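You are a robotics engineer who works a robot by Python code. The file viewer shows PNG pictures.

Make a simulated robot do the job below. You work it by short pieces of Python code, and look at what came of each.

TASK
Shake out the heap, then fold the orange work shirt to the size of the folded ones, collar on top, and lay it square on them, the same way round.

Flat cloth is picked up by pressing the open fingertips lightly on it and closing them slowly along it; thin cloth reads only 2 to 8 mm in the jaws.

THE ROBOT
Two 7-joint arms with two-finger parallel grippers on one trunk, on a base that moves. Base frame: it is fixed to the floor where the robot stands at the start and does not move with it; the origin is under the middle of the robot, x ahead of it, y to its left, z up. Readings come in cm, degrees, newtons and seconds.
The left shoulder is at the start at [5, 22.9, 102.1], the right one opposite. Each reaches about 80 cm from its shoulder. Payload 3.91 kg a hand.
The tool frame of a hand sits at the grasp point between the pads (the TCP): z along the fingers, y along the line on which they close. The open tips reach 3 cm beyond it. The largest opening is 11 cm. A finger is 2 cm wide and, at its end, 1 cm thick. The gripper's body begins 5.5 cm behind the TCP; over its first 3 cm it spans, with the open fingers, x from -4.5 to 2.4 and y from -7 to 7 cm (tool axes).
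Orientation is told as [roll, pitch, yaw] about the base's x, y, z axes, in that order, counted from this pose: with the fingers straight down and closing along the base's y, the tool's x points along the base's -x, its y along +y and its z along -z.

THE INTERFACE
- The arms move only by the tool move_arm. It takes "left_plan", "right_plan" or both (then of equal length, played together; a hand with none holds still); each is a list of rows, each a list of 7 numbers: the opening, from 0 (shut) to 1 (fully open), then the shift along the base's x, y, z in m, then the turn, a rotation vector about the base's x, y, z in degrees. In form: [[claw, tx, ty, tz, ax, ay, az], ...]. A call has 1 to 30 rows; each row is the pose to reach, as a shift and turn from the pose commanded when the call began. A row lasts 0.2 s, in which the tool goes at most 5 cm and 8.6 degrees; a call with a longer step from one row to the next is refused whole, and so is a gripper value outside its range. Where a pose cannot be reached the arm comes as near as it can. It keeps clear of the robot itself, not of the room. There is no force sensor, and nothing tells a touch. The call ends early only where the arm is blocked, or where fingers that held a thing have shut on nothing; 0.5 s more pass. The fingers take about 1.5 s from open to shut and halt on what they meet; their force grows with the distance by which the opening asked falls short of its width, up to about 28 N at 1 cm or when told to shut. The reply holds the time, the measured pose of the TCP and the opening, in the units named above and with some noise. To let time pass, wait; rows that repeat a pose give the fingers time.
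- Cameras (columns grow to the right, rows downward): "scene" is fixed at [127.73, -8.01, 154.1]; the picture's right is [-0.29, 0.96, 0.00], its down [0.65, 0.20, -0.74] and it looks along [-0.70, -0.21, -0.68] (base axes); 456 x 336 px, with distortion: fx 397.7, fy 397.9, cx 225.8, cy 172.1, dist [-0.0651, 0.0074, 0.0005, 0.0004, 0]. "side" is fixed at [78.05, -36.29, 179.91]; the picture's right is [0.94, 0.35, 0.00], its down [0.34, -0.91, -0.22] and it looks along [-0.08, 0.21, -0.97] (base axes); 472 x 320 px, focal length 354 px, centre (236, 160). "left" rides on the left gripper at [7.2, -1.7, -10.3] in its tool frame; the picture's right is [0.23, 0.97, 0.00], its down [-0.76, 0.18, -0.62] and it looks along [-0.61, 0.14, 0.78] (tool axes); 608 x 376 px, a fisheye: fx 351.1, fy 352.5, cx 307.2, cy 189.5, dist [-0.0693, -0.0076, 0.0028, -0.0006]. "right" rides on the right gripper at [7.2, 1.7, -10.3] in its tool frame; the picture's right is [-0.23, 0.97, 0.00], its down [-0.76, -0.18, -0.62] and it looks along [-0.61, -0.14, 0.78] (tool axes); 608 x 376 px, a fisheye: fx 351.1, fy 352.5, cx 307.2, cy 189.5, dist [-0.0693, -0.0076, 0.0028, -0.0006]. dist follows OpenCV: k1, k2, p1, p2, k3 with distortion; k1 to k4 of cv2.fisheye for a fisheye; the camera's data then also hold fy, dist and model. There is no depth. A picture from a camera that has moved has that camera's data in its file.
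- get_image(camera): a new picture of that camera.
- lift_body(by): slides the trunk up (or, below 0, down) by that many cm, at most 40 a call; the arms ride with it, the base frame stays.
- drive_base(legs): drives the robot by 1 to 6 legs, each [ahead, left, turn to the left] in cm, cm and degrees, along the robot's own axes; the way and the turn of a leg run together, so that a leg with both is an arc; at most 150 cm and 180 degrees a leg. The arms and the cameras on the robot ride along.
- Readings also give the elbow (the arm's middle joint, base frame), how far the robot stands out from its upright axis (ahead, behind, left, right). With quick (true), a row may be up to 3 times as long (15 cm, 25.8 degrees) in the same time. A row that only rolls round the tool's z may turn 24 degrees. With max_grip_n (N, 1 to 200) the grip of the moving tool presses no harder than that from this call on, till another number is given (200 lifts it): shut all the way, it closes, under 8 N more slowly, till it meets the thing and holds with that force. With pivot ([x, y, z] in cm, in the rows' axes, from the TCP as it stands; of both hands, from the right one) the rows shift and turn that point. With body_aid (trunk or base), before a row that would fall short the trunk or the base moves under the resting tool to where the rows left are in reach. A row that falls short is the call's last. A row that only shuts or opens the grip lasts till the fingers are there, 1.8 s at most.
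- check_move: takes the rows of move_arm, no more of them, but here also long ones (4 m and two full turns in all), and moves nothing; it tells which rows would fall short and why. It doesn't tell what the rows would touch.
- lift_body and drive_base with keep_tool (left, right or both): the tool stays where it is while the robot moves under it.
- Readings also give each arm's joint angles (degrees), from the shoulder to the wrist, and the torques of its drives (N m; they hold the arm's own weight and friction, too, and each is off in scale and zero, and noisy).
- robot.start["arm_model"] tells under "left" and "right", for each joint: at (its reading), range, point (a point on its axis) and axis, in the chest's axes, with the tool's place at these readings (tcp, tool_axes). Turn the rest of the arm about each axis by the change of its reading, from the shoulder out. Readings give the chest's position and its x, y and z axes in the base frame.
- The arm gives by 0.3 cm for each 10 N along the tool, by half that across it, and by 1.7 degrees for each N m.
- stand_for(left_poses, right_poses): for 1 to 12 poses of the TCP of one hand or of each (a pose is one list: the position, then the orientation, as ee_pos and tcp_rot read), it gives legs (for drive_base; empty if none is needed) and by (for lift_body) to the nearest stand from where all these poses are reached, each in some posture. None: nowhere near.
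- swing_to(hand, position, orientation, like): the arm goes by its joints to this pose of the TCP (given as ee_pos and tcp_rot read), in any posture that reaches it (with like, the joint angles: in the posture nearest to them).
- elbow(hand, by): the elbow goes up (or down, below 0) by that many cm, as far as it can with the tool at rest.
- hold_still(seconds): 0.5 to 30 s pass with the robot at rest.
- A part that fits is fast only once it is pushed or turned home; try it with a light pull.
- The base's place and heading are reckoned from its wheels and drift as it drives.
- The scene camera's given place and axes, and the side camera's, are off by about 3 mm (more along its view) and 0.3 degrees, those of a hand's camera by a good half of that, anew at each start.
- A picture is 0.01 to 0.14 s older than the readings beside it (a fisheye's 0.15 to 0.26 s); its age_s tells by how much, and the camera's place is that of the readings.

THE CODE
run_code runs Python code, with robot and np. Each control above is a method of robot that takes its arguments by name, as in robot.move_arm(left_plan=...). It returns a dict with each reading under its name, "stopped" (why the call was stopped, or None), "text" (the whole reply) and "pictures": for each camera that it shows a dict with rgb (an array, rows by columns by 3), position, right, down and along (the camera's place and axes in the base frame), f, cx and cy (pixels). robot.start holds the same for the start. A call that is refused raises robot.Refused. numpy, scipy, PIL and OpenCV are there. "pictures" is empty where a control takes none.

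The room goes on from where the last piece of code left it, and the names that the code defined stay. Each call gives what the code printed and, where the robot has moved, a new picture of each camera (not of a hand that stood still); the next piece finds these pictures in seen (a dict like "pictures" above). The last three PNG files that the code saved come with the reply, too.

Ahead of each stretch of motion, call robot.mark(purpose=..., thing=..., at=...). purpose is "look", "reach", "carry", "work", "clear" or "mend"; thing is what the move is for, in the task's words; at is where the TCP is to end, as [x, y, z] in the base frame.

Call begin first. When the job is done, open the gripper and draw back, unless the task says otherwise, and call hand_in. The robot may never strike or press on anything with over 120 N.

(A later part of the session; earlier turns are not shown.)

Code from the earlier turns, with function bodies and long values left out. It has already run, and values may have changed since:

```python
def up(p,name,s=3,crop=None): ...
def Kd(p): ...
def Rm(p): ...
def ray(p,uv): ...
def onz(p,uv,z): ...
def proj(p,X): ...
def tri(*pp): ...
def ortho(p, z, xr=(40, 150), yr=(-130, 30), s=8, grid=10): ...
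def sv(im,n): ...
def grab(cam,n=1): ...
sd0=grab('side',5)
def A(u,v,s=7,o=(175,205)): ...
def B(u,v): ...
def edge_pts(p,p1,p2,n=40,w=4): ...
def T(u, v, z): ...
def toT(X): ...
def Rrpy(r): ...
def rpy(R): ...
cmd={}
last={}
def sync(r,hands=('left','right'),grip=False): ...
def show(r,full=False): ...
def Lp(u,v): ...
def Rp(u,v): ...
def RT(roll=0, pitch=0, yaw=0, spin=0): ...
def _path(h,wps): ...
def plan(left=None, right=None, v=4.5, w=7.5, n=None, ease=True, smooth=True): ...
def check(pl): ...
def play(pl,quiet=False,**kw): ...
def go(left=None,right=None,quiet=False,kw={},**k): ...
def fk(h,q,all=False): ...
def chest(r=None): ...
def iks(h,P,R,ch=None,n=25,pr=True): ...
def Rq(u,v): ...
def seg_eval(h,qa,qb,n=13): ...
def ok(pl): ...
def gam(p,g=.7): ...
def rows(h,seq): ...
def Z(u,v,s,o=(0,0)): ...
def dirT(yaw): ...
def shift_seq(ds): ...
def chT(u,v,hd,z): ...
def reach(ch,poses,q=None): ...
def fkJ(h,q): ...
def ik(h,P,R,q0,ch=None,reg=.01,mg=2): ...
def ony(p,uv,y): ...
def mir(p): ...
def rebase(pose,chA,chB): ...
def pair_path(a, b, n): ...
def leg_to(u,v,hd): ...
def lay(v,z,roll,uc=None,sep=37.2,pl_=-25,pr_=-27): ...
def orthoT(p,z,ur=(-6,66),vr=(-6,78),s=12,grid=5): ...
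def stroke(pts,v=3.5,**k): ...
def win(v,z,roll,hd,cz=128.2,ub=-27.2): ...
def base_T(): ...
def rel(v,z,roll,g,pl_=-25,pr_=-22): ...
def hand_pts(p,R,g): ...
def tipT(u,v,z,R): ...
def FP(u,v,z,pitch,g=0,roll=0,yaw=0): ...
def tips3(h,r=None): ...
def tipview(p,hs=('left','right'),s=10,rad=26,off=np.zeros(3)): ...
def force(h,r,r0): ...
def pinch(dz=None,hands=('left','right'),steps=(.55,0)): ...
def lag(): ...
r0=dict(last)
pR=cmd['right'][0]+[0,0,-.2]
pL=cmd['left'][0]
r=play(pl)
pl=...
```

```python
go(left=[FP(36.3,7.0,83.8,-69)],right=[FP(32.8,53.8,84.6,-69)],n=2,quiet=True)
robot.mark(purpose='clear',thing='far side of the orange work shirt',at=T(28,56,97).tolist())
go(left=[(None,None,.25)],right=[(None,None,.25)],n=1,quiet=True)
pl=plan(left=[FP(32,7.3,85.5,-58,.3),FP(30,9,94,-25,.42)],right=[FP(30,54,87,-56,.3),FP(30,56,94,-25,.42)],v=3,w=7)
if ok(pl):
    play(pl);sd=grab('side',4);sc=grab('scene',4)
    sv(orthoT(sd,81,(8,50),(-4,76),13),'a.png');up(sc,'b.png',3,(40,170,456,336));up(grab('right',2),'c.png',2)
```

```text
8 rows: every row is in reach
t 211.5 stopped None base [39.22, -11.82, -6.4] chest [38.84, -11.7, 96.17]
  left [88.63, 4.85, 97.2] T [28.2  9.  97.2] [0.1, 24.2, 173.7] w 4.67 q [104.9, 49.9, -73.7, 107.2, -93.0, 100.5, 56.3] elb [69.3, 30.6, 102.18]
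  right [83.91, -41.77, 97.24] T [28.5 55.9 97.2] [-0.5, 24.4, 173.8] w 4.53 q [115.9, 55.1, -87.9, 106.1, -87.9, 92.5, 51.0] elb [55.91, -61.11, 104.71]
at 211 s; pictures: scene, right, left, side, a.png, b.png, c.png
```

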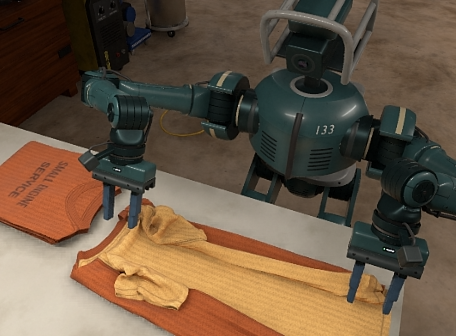

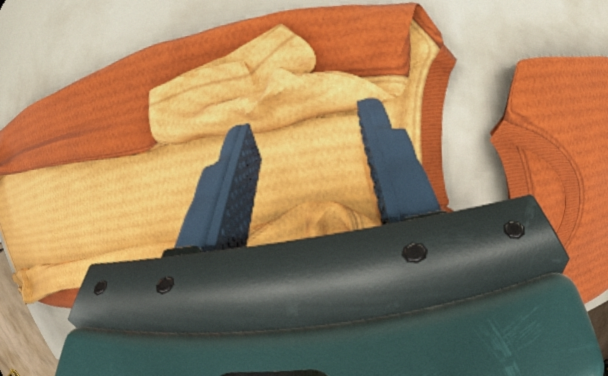

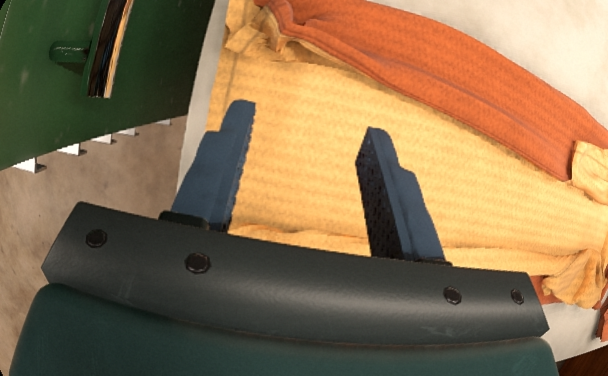

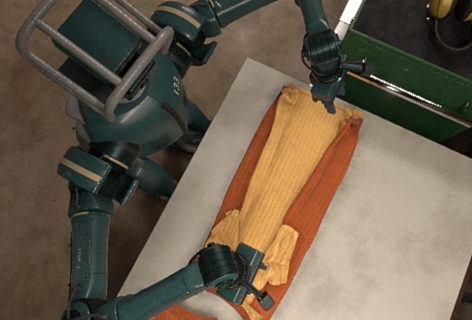

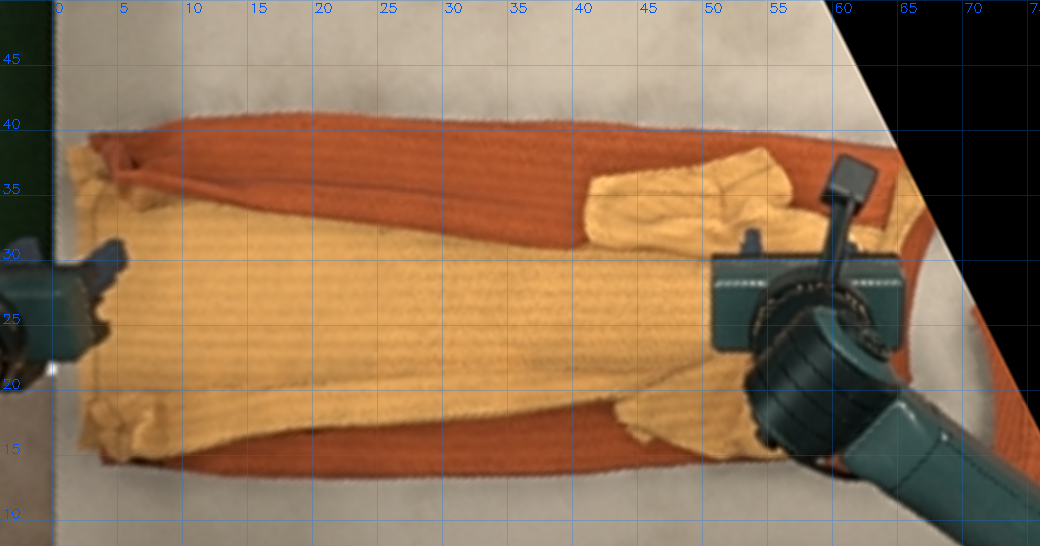

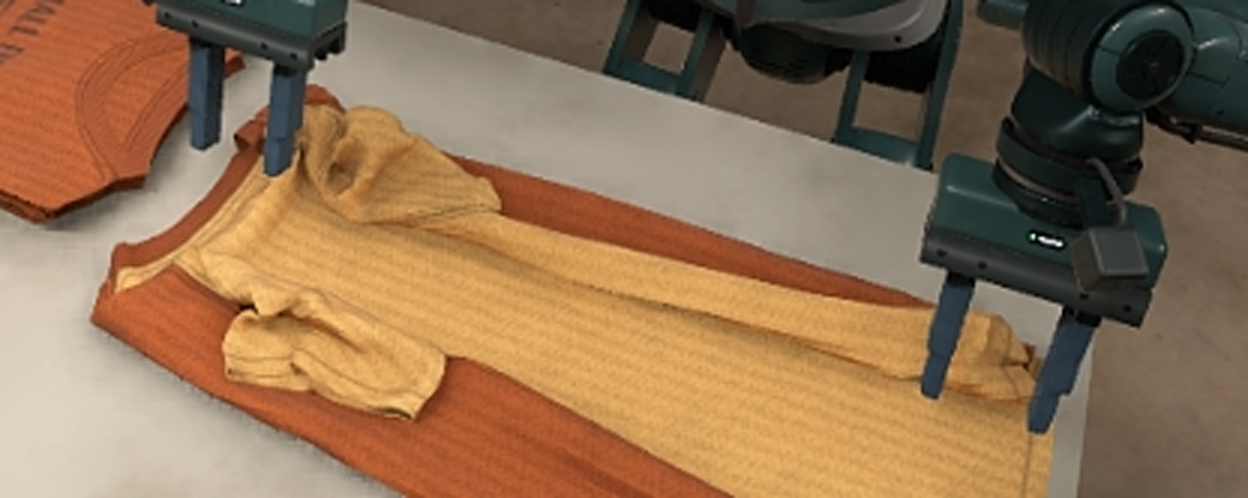

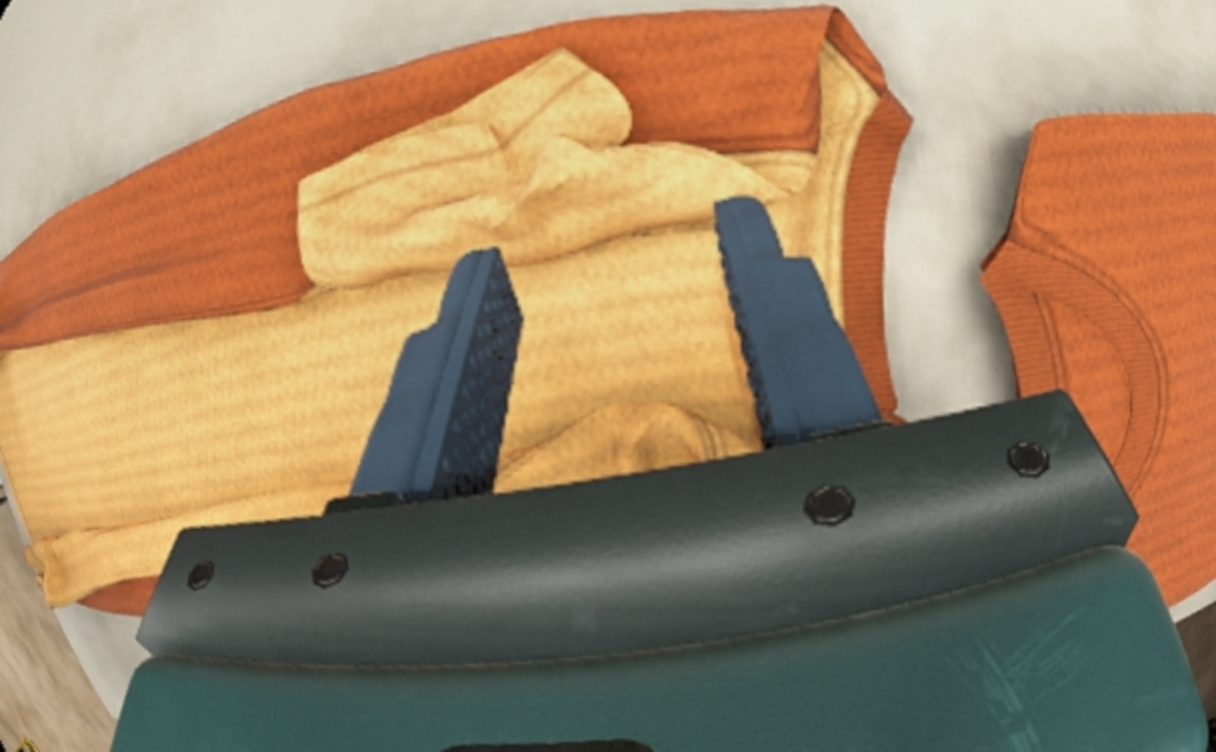

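```python
for ub,cz in((-19.2,122),(-24,118)):
    print(ub,cz);reach(chT(ub,31,0,cz),[(FP(15,9,87,-18),FP(15,52,87,-18)),(FP(15,9,81,-22),FP(15,52,81,-22)),(FP(15,9,87,10),FP(15,52,89,10)),(FP(18,9,85,50),FP(22,52,86,50))])
sc=grab('scene',6);up(gam(sc,.9),'a.png',9,(105,185,225,260));up(gam(sc,.9),'b.png',9,(290,245,410,320))
print('handle end',toT(tri((sd0,(1047/3,212/3)),(seen['left'],(99,97)))[0]).round(1),tri((sd0,(1047/3,212/3)),(seen['left'],(99,97)))[1])
```

```text
-19.2 122
l [14.  9. 90.] e0.0 q[65, 64, -98, 136, -138, 74, 81] el[ -0. -19. 115.] | r [14. 52. 90.] e0.0 q[75, 61, -109, 136, -138, 72, 86] el[  2.  80. 117.] | 
l [14.  9. 84.] e0.0 q[57, 61, -102, 130, -155, 68, 86] el[ -0. -18. 112.] | r [14. 52. 84.] e0.0 q[66, 57, -113, 130, -154, 67, 93] el[  2.  79. 114.] | 
l [16.  9. 90.] e0.0 q[67, 55, -89, 116, -101, 85, 61] el[  4. -16. 115.] | r [16. 52. 92.] e0.0 q[76, 54, -96, 118, -96, 83, 64] el[  5.  78. 117.] | 
l [20.  9. 87.] e0.0 q[63, 30, -86, 63, -78, 112, 36] el[ 11.  -6. 109.] | r [24. 52. 88.] e0.0 q[69, 22, -94, 48, -74, 113, 29] el[ 13.  63. 111.] | 
-24 118
l [14.  9. 90.] e0.0 q[73, 62, -93, 131, -126, 76, 74] el[ -3. -18. 113.] | r [14. 52. 90.] e0.0 q[83, 59, -105, 131, -125, 72, 79] el[ -2.  79. 115.] | 
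l [14.  9. 84.] e0.0 q[64, 60, -98, 127, -142, 69, 79] el[ -4. -18. 110.] | r [14. 52. 84.] e0.0 q[74, 57, -109, 127, -141, 67, 85] el[ -1.  79. 112.] | 
l [16.  9. 90.] e0.0 q[73, 52, -86, 108, -95, 90, 57] el[  1. -15. 112.] | r [16. 52. 92.] e0.0 q[83, 51, -94, 109, -89, 87, 59] el[  2.  77. 115.] | 
l [20.  9. 87.] e0.0 q[75, 23, -101, 50, -66, 113, 28] el[  9.  -2. 110.] | r [24. 52. 88.] e0.2 q[82, 7, -136, 25, -39, 113, 12] el[ 11.  56. 112.] | 
handle end [29.4 -2.8 91.7] [0.12, 0.12]
at 211 s; pictures: a.png, b.png
```

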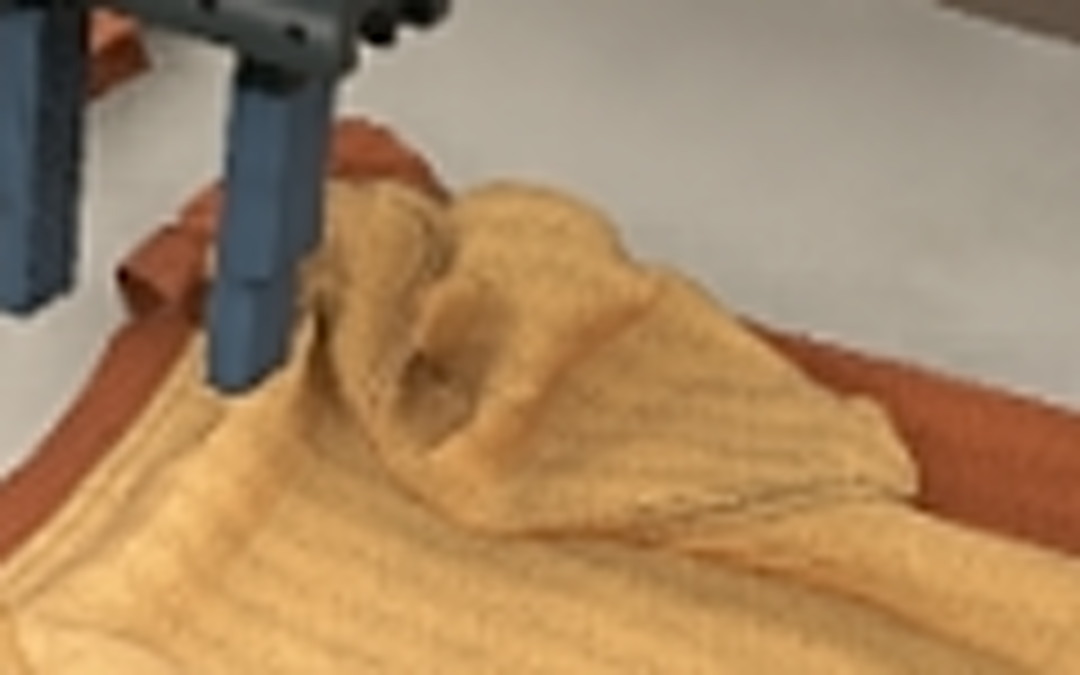

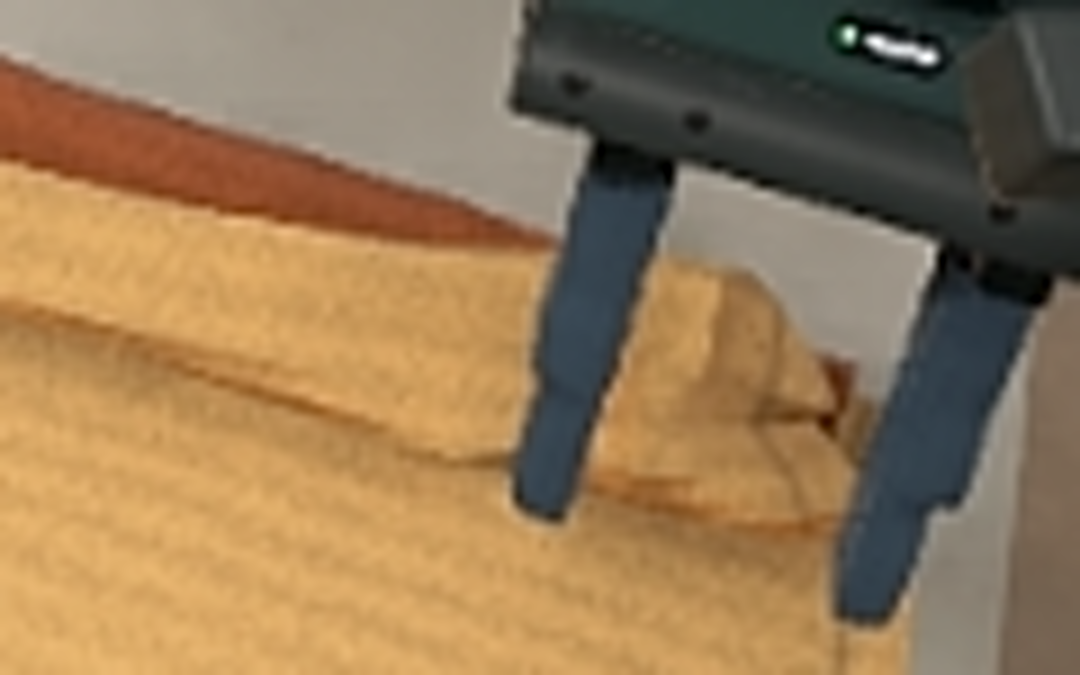

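```python
robot.mark(purpose='mend',thing='doubled-back near side of the orange work shirt',at=T(14.5,51.5,84).tolist())
r=robot.lift_body(by=26,keep_tool='both');show(r);sync(r)
pl=plan(left=[FP(16,9,86.5,-20,.31)],right=[FP(16,51,87.5,-20,.33)])
if ok(pl):
    play(pl);L=grab('left',3);Rr=grab('right',3);sd=grab('side',3);sc=grab('scene',3)
    up(L,'a.png',2);up(Rr,'b.png',2)
    sv(np.hstack([orthoT(L,81.8,(8,28),(-4,20),24,2),orthoT(Rr,82.5,(8,28),(42,68),24,2)]),'c.png')
```

```text
t 215.8 stopped None base [39.22, -11.82, -6.4] chest [38.84, -11.69, 121.96]
  left [88.67, 4.79, 97.13] T [28.2  9.1 97.1] [0.5, 24.1, 173.8] w 4.67 q [78.3, 55.3, -90.4, 116.0, -122.4, 72.7, 65.9] elb [67.78, 32.59, 117.99]
  right [84.01, -41.83, 97.16] T [28.6 55.9 97.2] [-0.3, 24.4, 173.8] w 4.53 q [90.0, 58.8, -104.4, 114.9, -118.5, 64.4, 64.2] elb [56.1, -62.3, 121.48]
5 rows: every row is in reach
t 217.3 stopped None base [39.22, -11.82, -6.4] chest [38.85, -11.69, 122.13]
  left [75.41, 6.35, 89.36] T [14.9  9.  89.4] [0.0, 20.5, 173.6] w 3.58 q [64.0, 63.3, -98.2, 134.7, -141.9, 72.8, 81.5] elb [63.18, 35.59, 115.03]
  right [70.92, -35.45, 90.32] T [14.9 51.  90.3] [0.0, 20.0, 173.8] w 3.7 q [77.9, 57.7, -111.0, 135.0, -138.5, 71.9, 88.8] elb [56.0, -62.0, 117.6]
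at 217 s; pictures: scene, right, left, side, a.png, b.png, c.png
```

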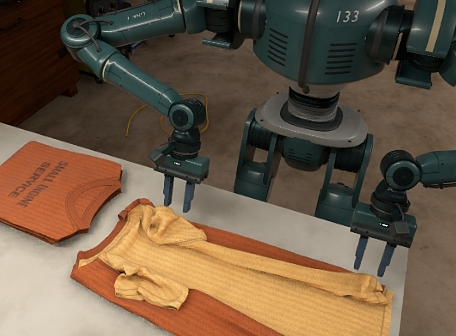

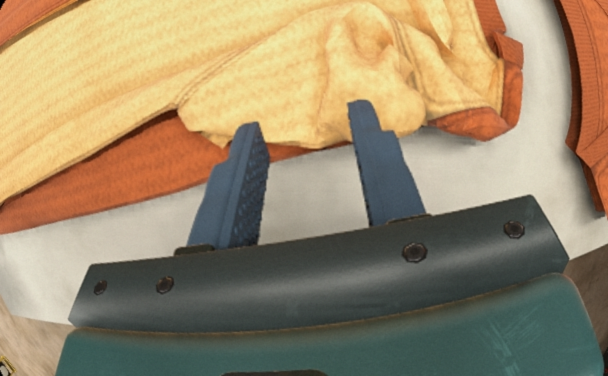

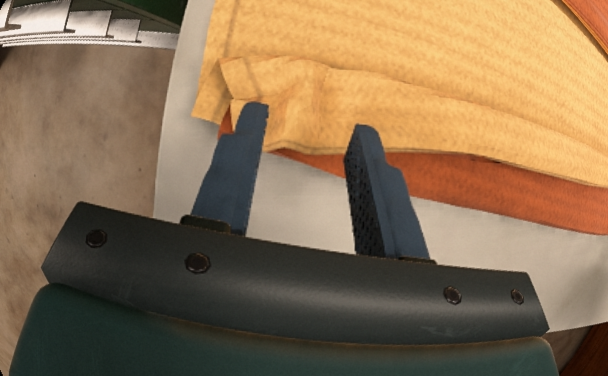

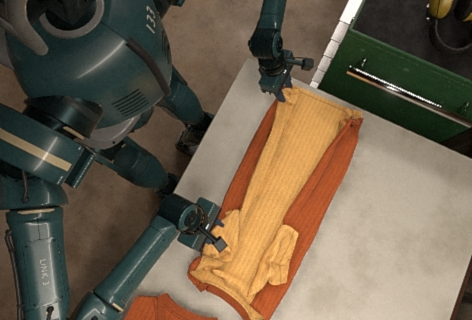

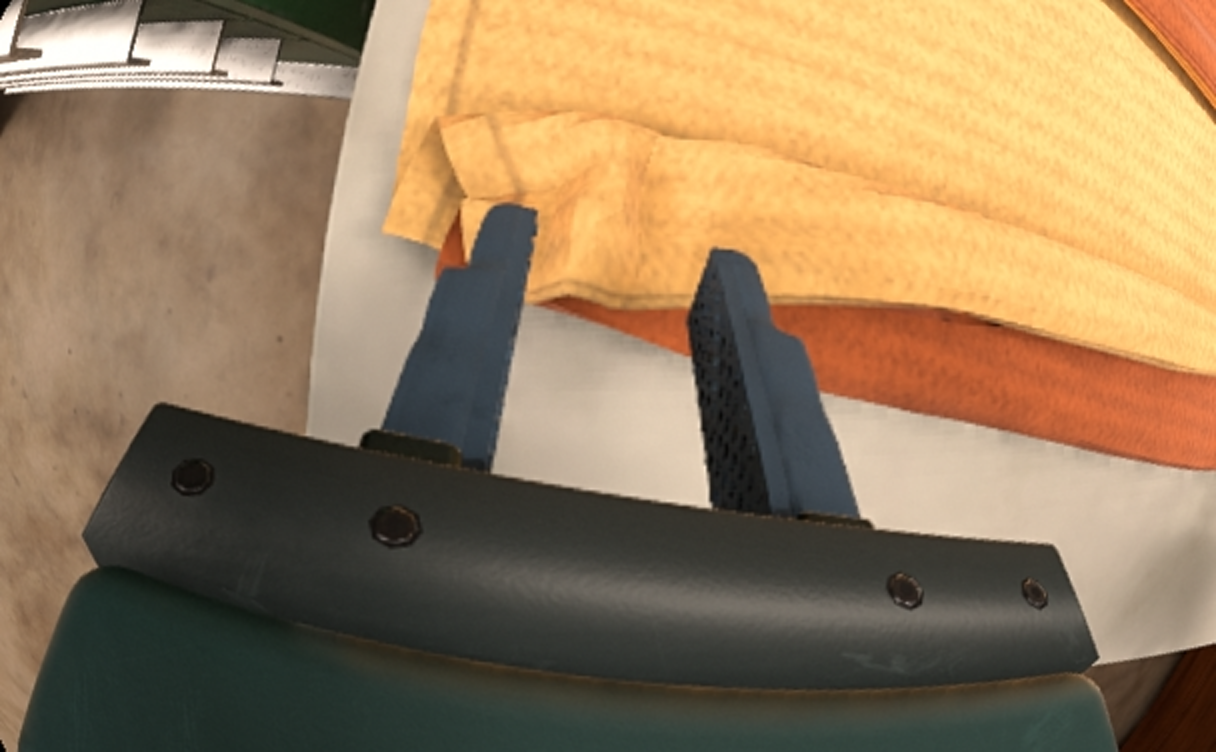

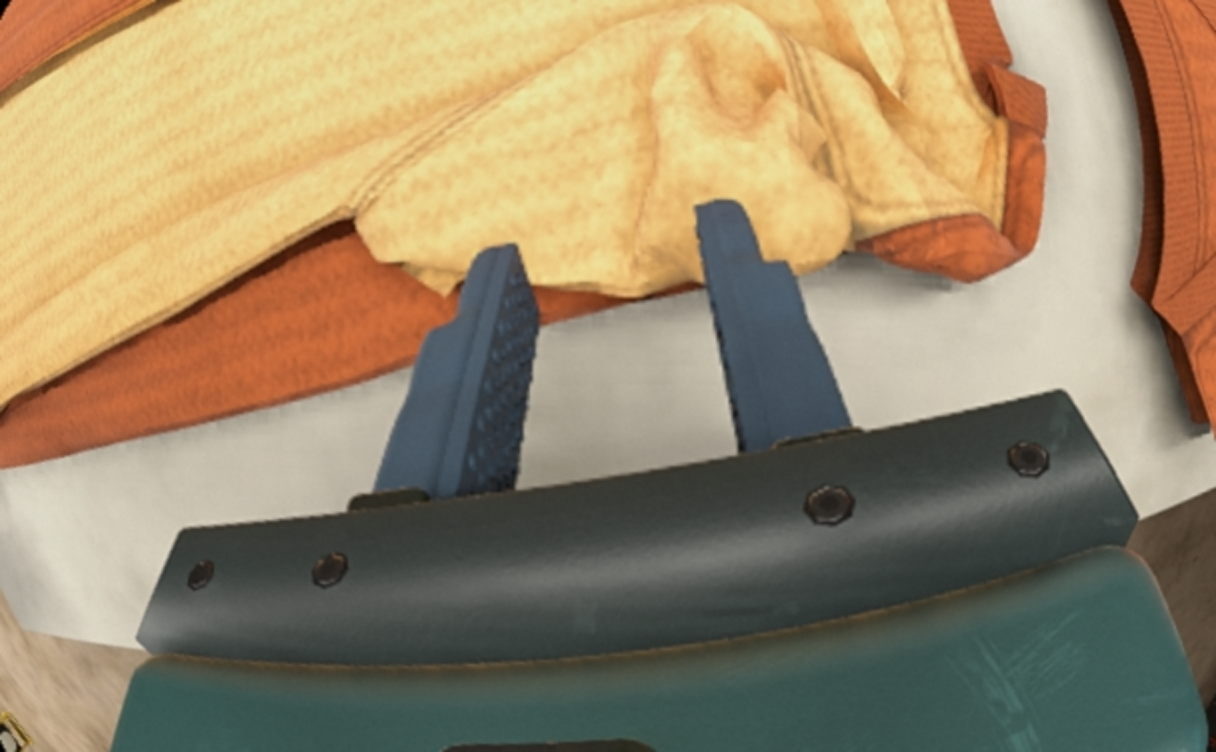

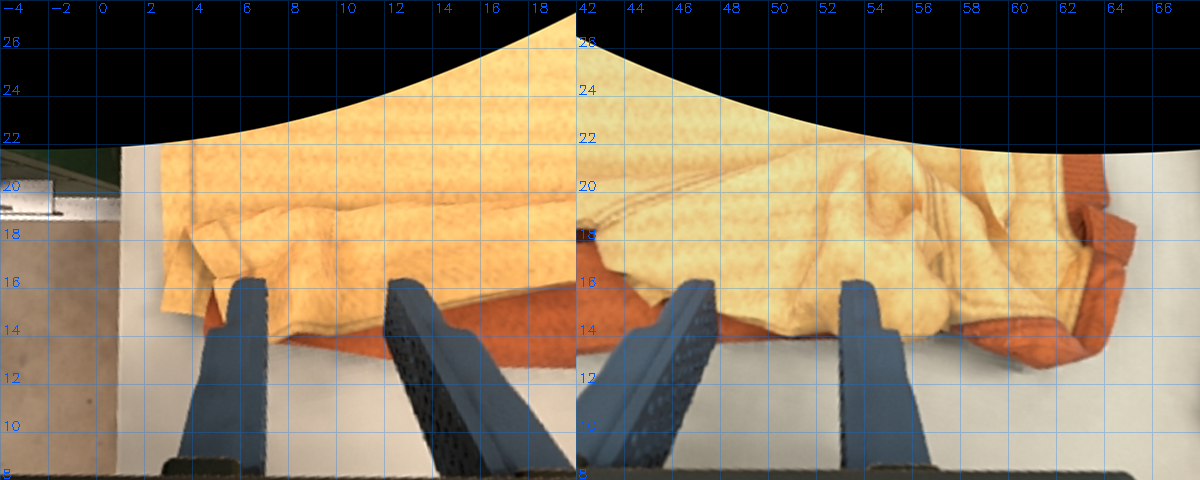

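```python
r0=dict(last)
pl=plan(left=[FP(15.9,9.6,80.7,-20,.31)],right=[FP(15.6,53.8,81.5,-20,.42)],v=2)
if ok(pl):
    play(pl);lg=lag()
    up(grab('left',2),'a.png',3,(160,40,460,240));up(grab('right',2),'b.png',3,(160,40,460,240))
```

```text
5 rows: every row is in reach
t 219.1 stopped None base [39.22, -11.82, -6.4] chest [38.82, -11.68, 122.08]
  left [75.36, 5.7, 83.67] T [14.9  9.6 83.7] [-0.4, 20.3, 173.6] w 3.42 q [59.1, 58.0, -102.7, 127.1, -149.9, 68.4, 85.2] elb [64.31, 33.89, 112.39]
  right [70.21, -38.19, 84.34] T [14.5 53.8 84.3] [-0.1, 20.1, 173.7] w 4.5 q [70.0, 60.3, -114.3, 128.5, -148.5, 63.4, 88.0] elb [53.91, -62.62, 115.5]
left lag 0.15 F [-0.4  1.2  3.8]
right lag 0.02 F [ 4.5  2.6 -3.1]
at 219 s; pictures: scene, right, left, side, a.png, b.png
```

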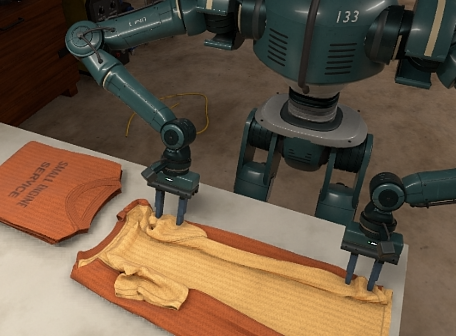

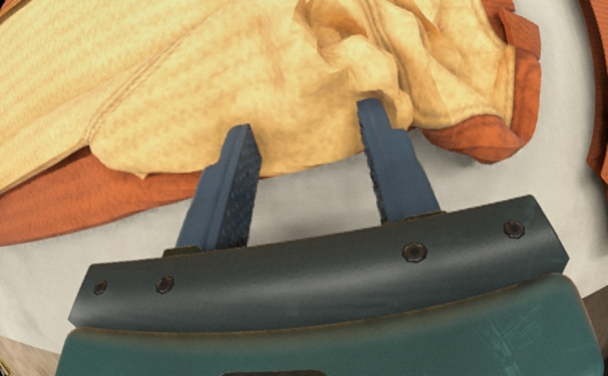

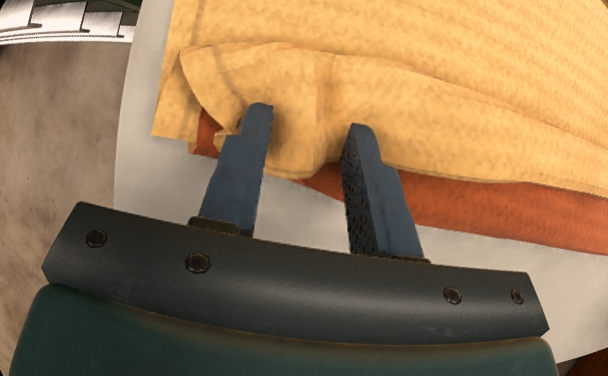

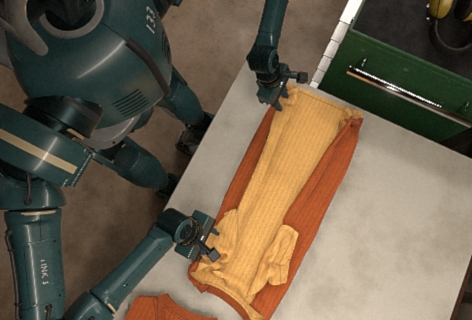

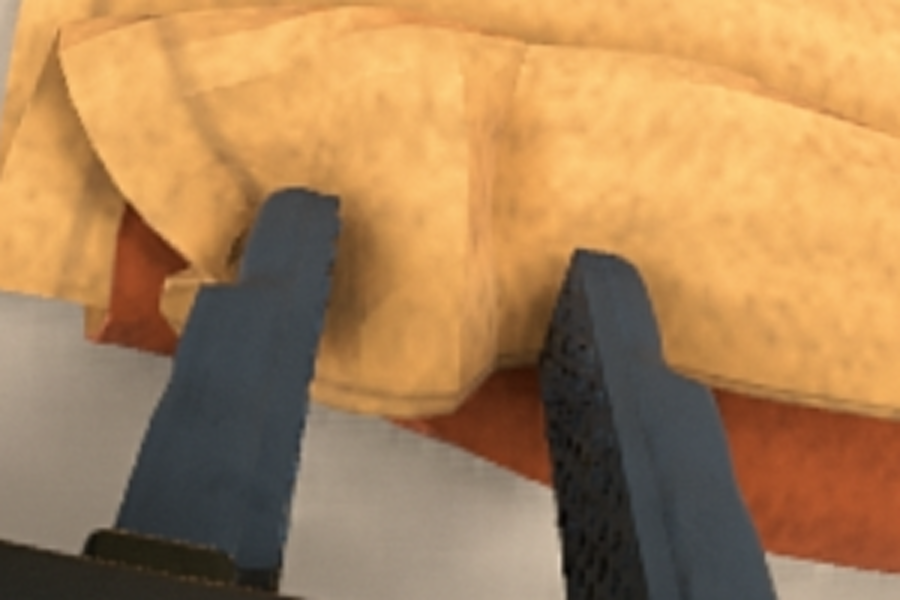

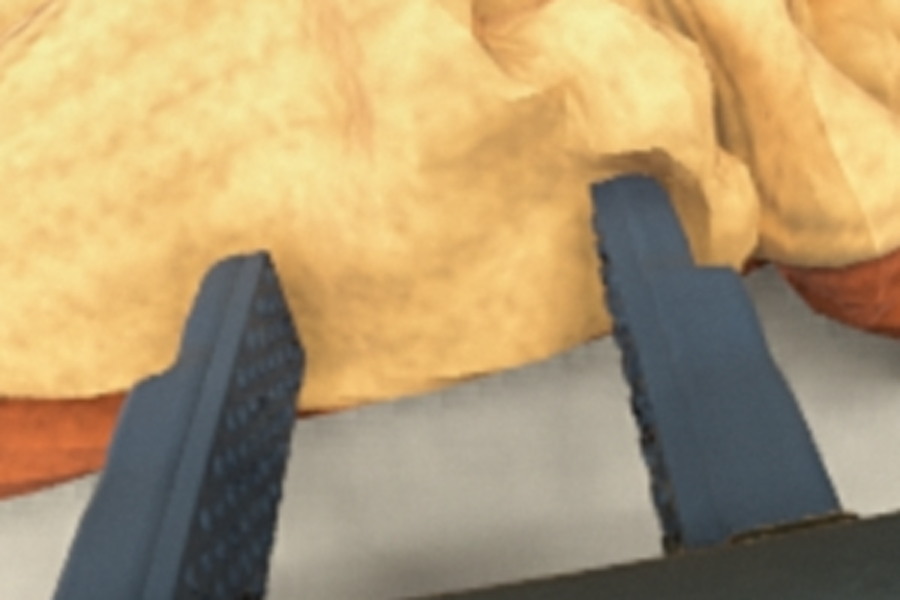

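```python
pR=cmd['right'][0]+[0,0,-.45];pL=cmd['left'][0]
pl={'left':[(pL,cmd['left'][1],g) for g in(.31,.16,0)],'right':[(pR,cmd['right'][1],g) for g in(.42,.2,0)]}
r=play(pl);lag()
pl=plan(left=[FP(15,9.6,84,-5),FP(15.2,9.4,86.5,20)],right=[FP(15.3,53.8,85.5,-5),FP(16,54,89.5,20)],v=2.2,w=6)
if min(r['left_gripper_width'],r['right_gripper_width'])>.15 and ok(pl):
    play(pl);sd=grab('side',3);sc=grab('scene',3)
    sv(orthoT(sd,81,(4,46),(-4,76),13),'a.png');up(grab('left',2),'b.png',2);up(grab('right',2),'c.png',2)
```

```text
t 221.6 stopped None base [39.22, -11.82, -6.4] chest [38.82, -11.67, 122.09]
  left [75.28, 5.69, 83.63] T [14.8  9.6 83.6] [0.0, 20.2, 173.7] w 0.4 q [58.9, 58.3, -102.6, 127.1, -149.8, 67.9, 85.2] elb [64.19, 33.99, 112.4]
  right [70.26, -38.1, 83.94] T [14.5 53.7 83.9] [0.2, 20.0, 173.7] w 0.62 q [70.8, 59.3, -115.9, 127.9, -148.8, 63.1, 89.1] elb [54.48, -62.42, 115.59]
left lag 0.11 F [0.1 0.4 2.3]
right lag 0.07 F [ 3.9  2.6 -0.3]
8 rows: every row is in reach
t 224.2 stopped None base [39.22, -11.82, -6.4] chest [38.86, -11.71, 122.21]
  left [76.75, 5.83, 89.28] T [16.2  9.3 89.3] [-0.1, -19.7, 173.7] w 0.38 q [70.8, 49.7, -93.6, 105.6, -90.6, 86.9, 56.0] elb [69.01, 30.49, 114.99]
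  right [72.65, -38.58, 92.35] T [16.9 53.9 92.4] [-0.1, -19.8, 173.7] w 0.6 q [85.6, 50.9, -106.7, 106.2, -81.9, 82.8, 53.3] elb [59.6, -60.02, 119.96]
at 224 s; pictures: scene, right, left, side, a.png, b.png, c.png
```

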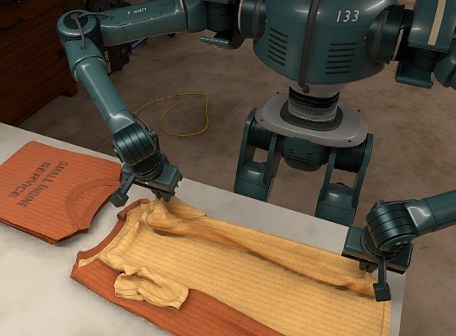

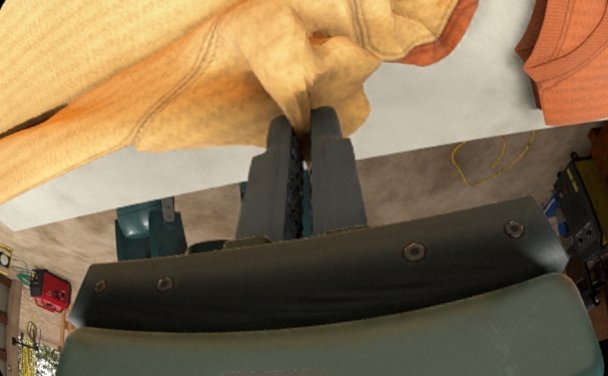

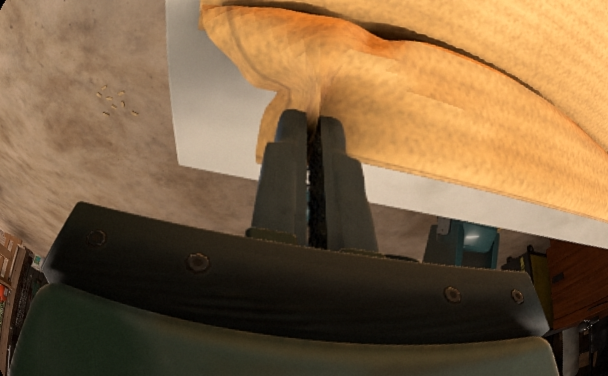

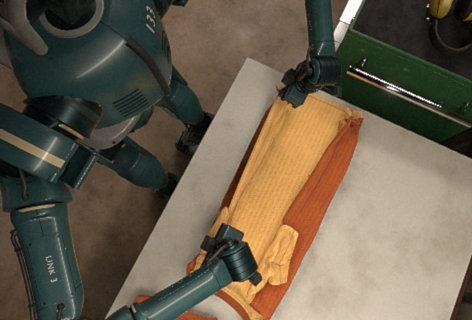

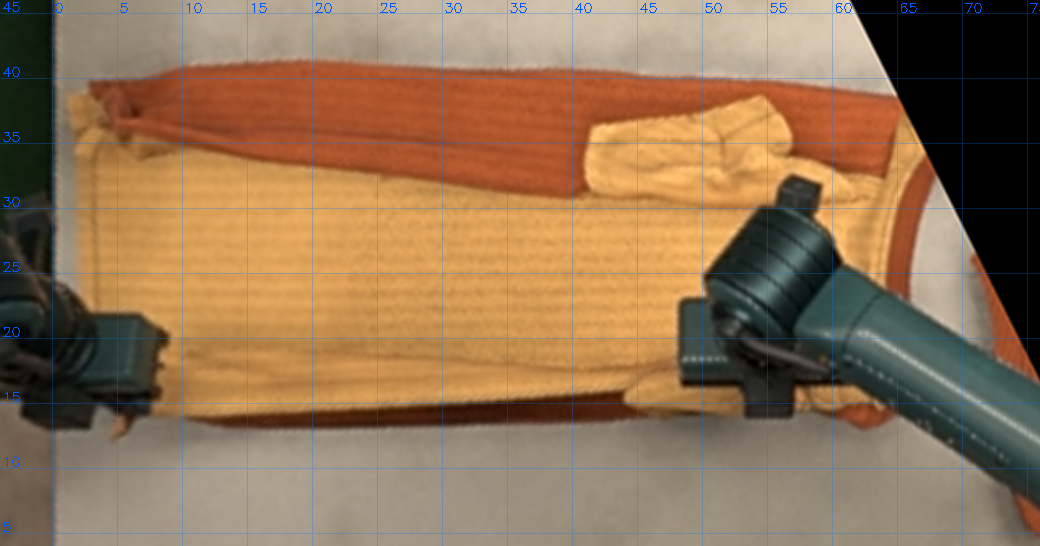

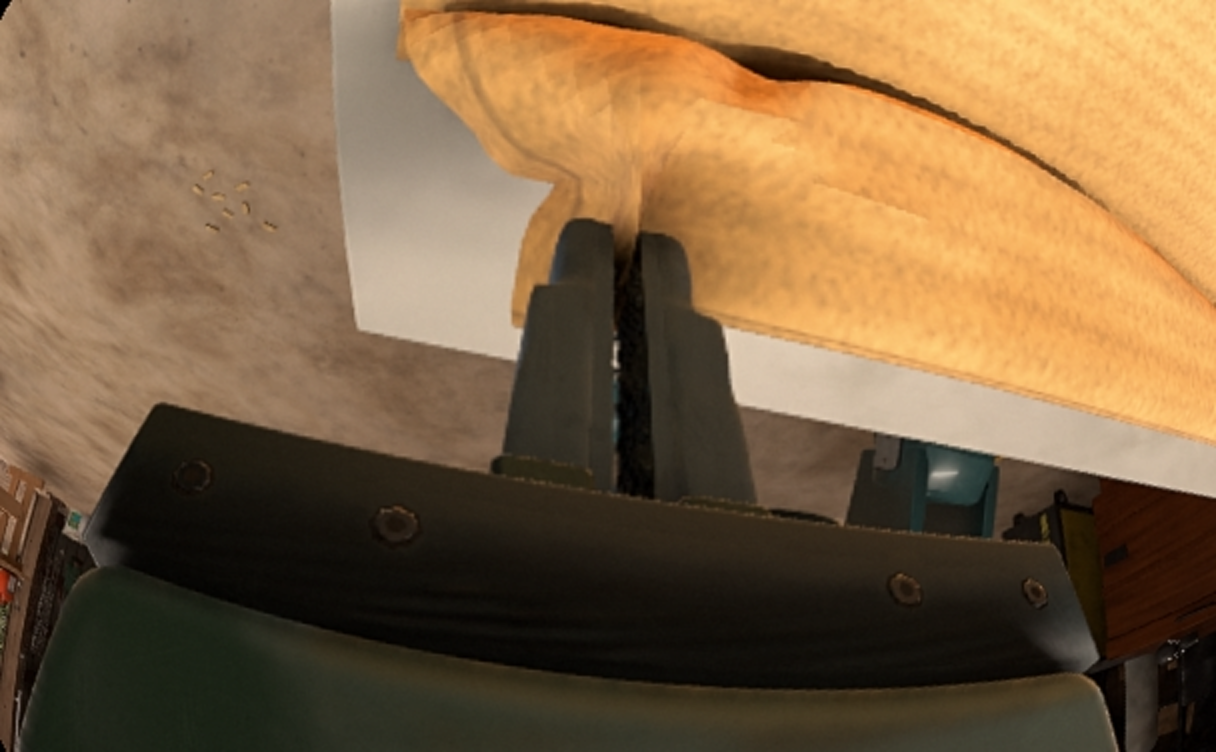

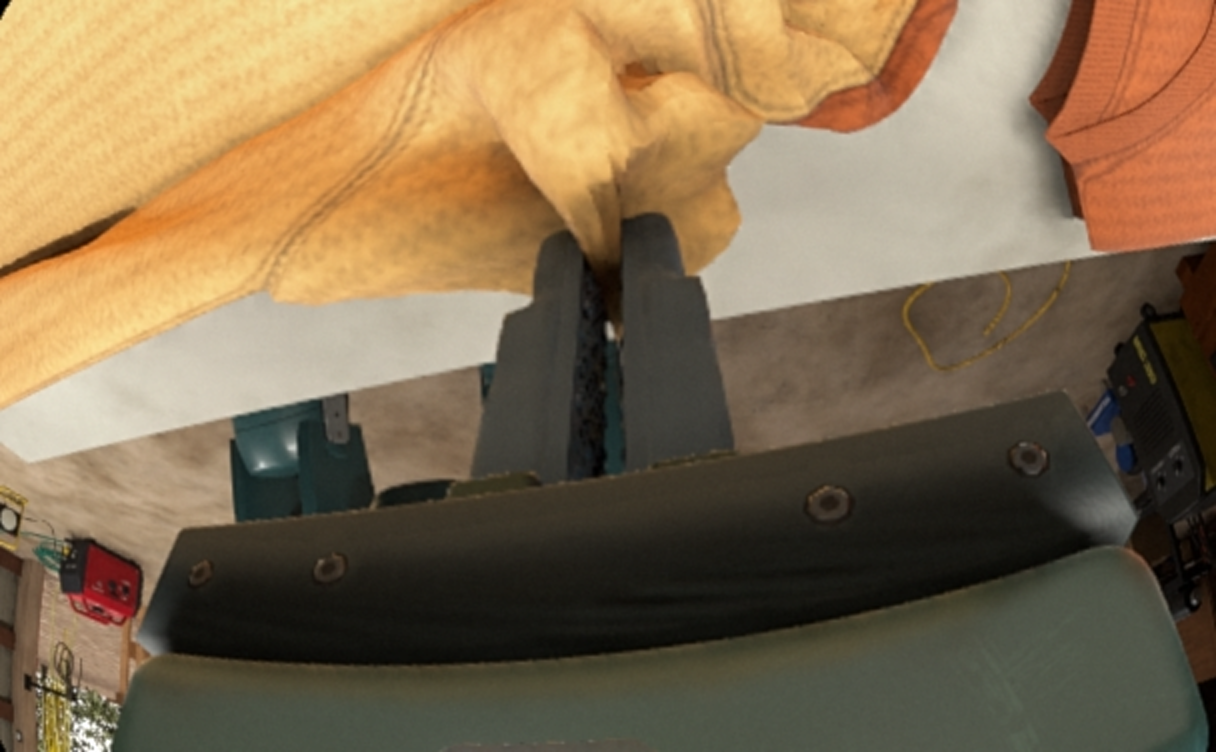

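```python
for pt in(52,48,44):
    pl=plan(left=[FP(19.2,9.0,85.2,pt)],right=[FP(23.3,54.3,87,pt-2)],v=2,w=6)
    if ok(pl):
        play(pl);sd=grab('side',3)
        sv(orthoT(sd,81,(4,46),(-4,76),13),'a.png');break
```

```text
7 rows: every row is in reach
t 226.2 stopped None base [39.22, -11.82, -6.4] chest [38.85, -11.7, 122.16]
  left [82.05, 5.65, 87.01] T [21.5  8.9 87. ] [-0.1, -52.0, 173.9] w 0.38 q [69.9, 25.4, -100.3, 54.2, -68.4, 109.7, 30.1] elb [74.39, 18.99, 111.9]
  right [81.1, -39.89, 88.92] T [25.5 54.3 88.9] [-0.1, -50.0, 173.8] w 0.6 q [74.7, 19.6, -107.0, 40.8, -65.0, 111.7, 20.9] elb [68.81, -46.7, 113.69]
at 226 s; pictures: scene, right, left, side, a.png
```

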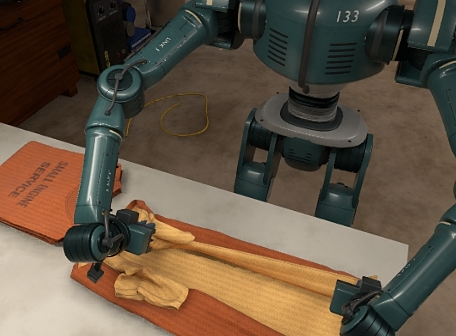

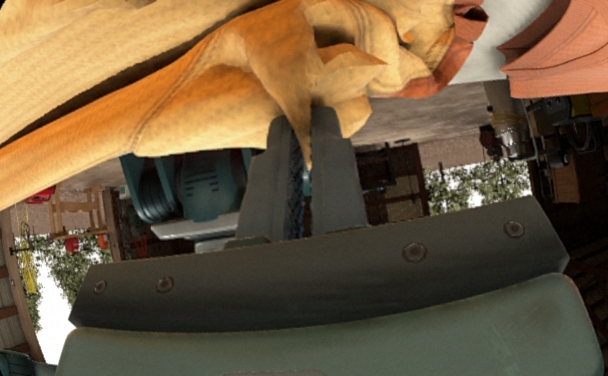

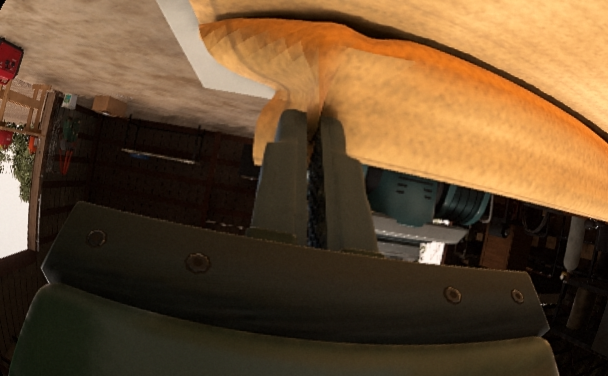

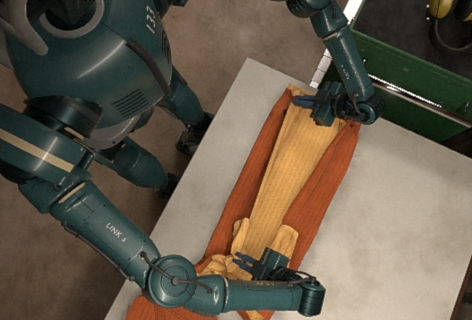

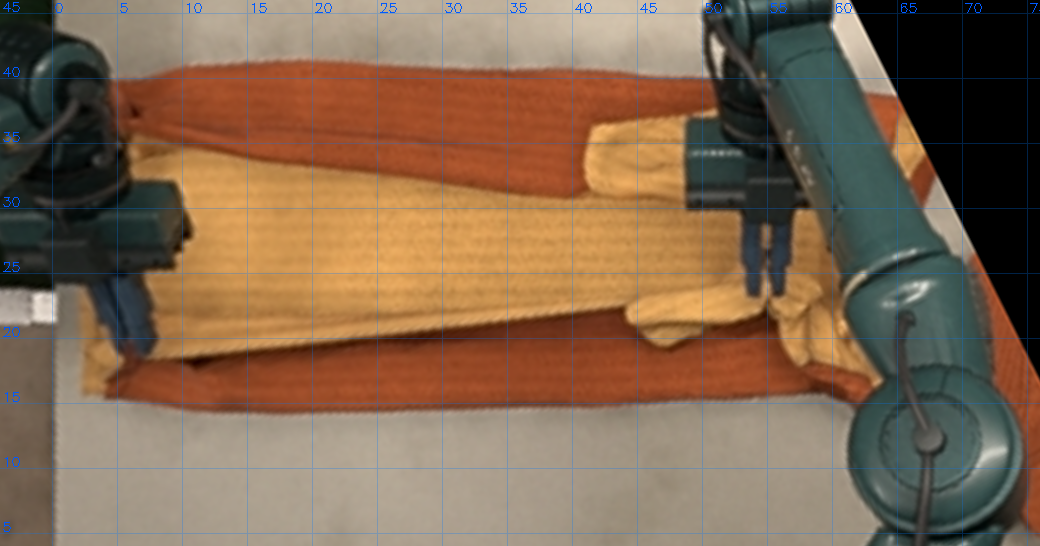

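```python
go(left=[FP(17.6,8.8,84.5,54)],right=[FP(20.6,54.5,86,54)],v=1.5,quiet=True)
robot.mark(purpose='clear',thing='near side of the orange work shirt',at=T(26,54,97).tolist())
go(left=[(None,None,.25)],right=[(None,None,.3)],n=1,quiet=True)
pl=plan(left=[FP(21,9,86,44,.3),FP(21,10,95,5,.42)],right=[FP(24,54.3,87.5,44,.33),FP(30,48,97,5,.42)],v=3,w=7)
if ok(pl):
    play(pl);sd=grab('side',4);sc=grab('scene',4)
    sv(orthoT(sd,81,(4,46),(-4,76),13),'a.png');up(sc,'b.png',3,(40,170,456,336));up(grab('right',2),'c.png',2)
```

```text
8 rows: every row is in reach
t 231.6 stopped None base [39.22, -11.82, -6.4] chest [38.86, -11.69, 122.2]
  left [81.66, 4.6, 98.06] T [21.3 10.  98.1] [-0.2, -4.8, 173.9] w 4.47 q [90.1, 50.9, -99.8, 111.3, -89.5, 83.4, 60.4] elb [69.81, 30.8, 121.89]
  right [86.51, -34.13, 100.06] T [ 30.2  48.  100.1] [0.2, -5.0, 173.7] w 4.7 q [95.3, 34.5, -103.6, 87.0, -81.2, 83.0, 50.9] elb [65.9, -53.79, 124.2]
at 232 s; pictures: scene, right, left, side, a.png, b.png, c.png
```

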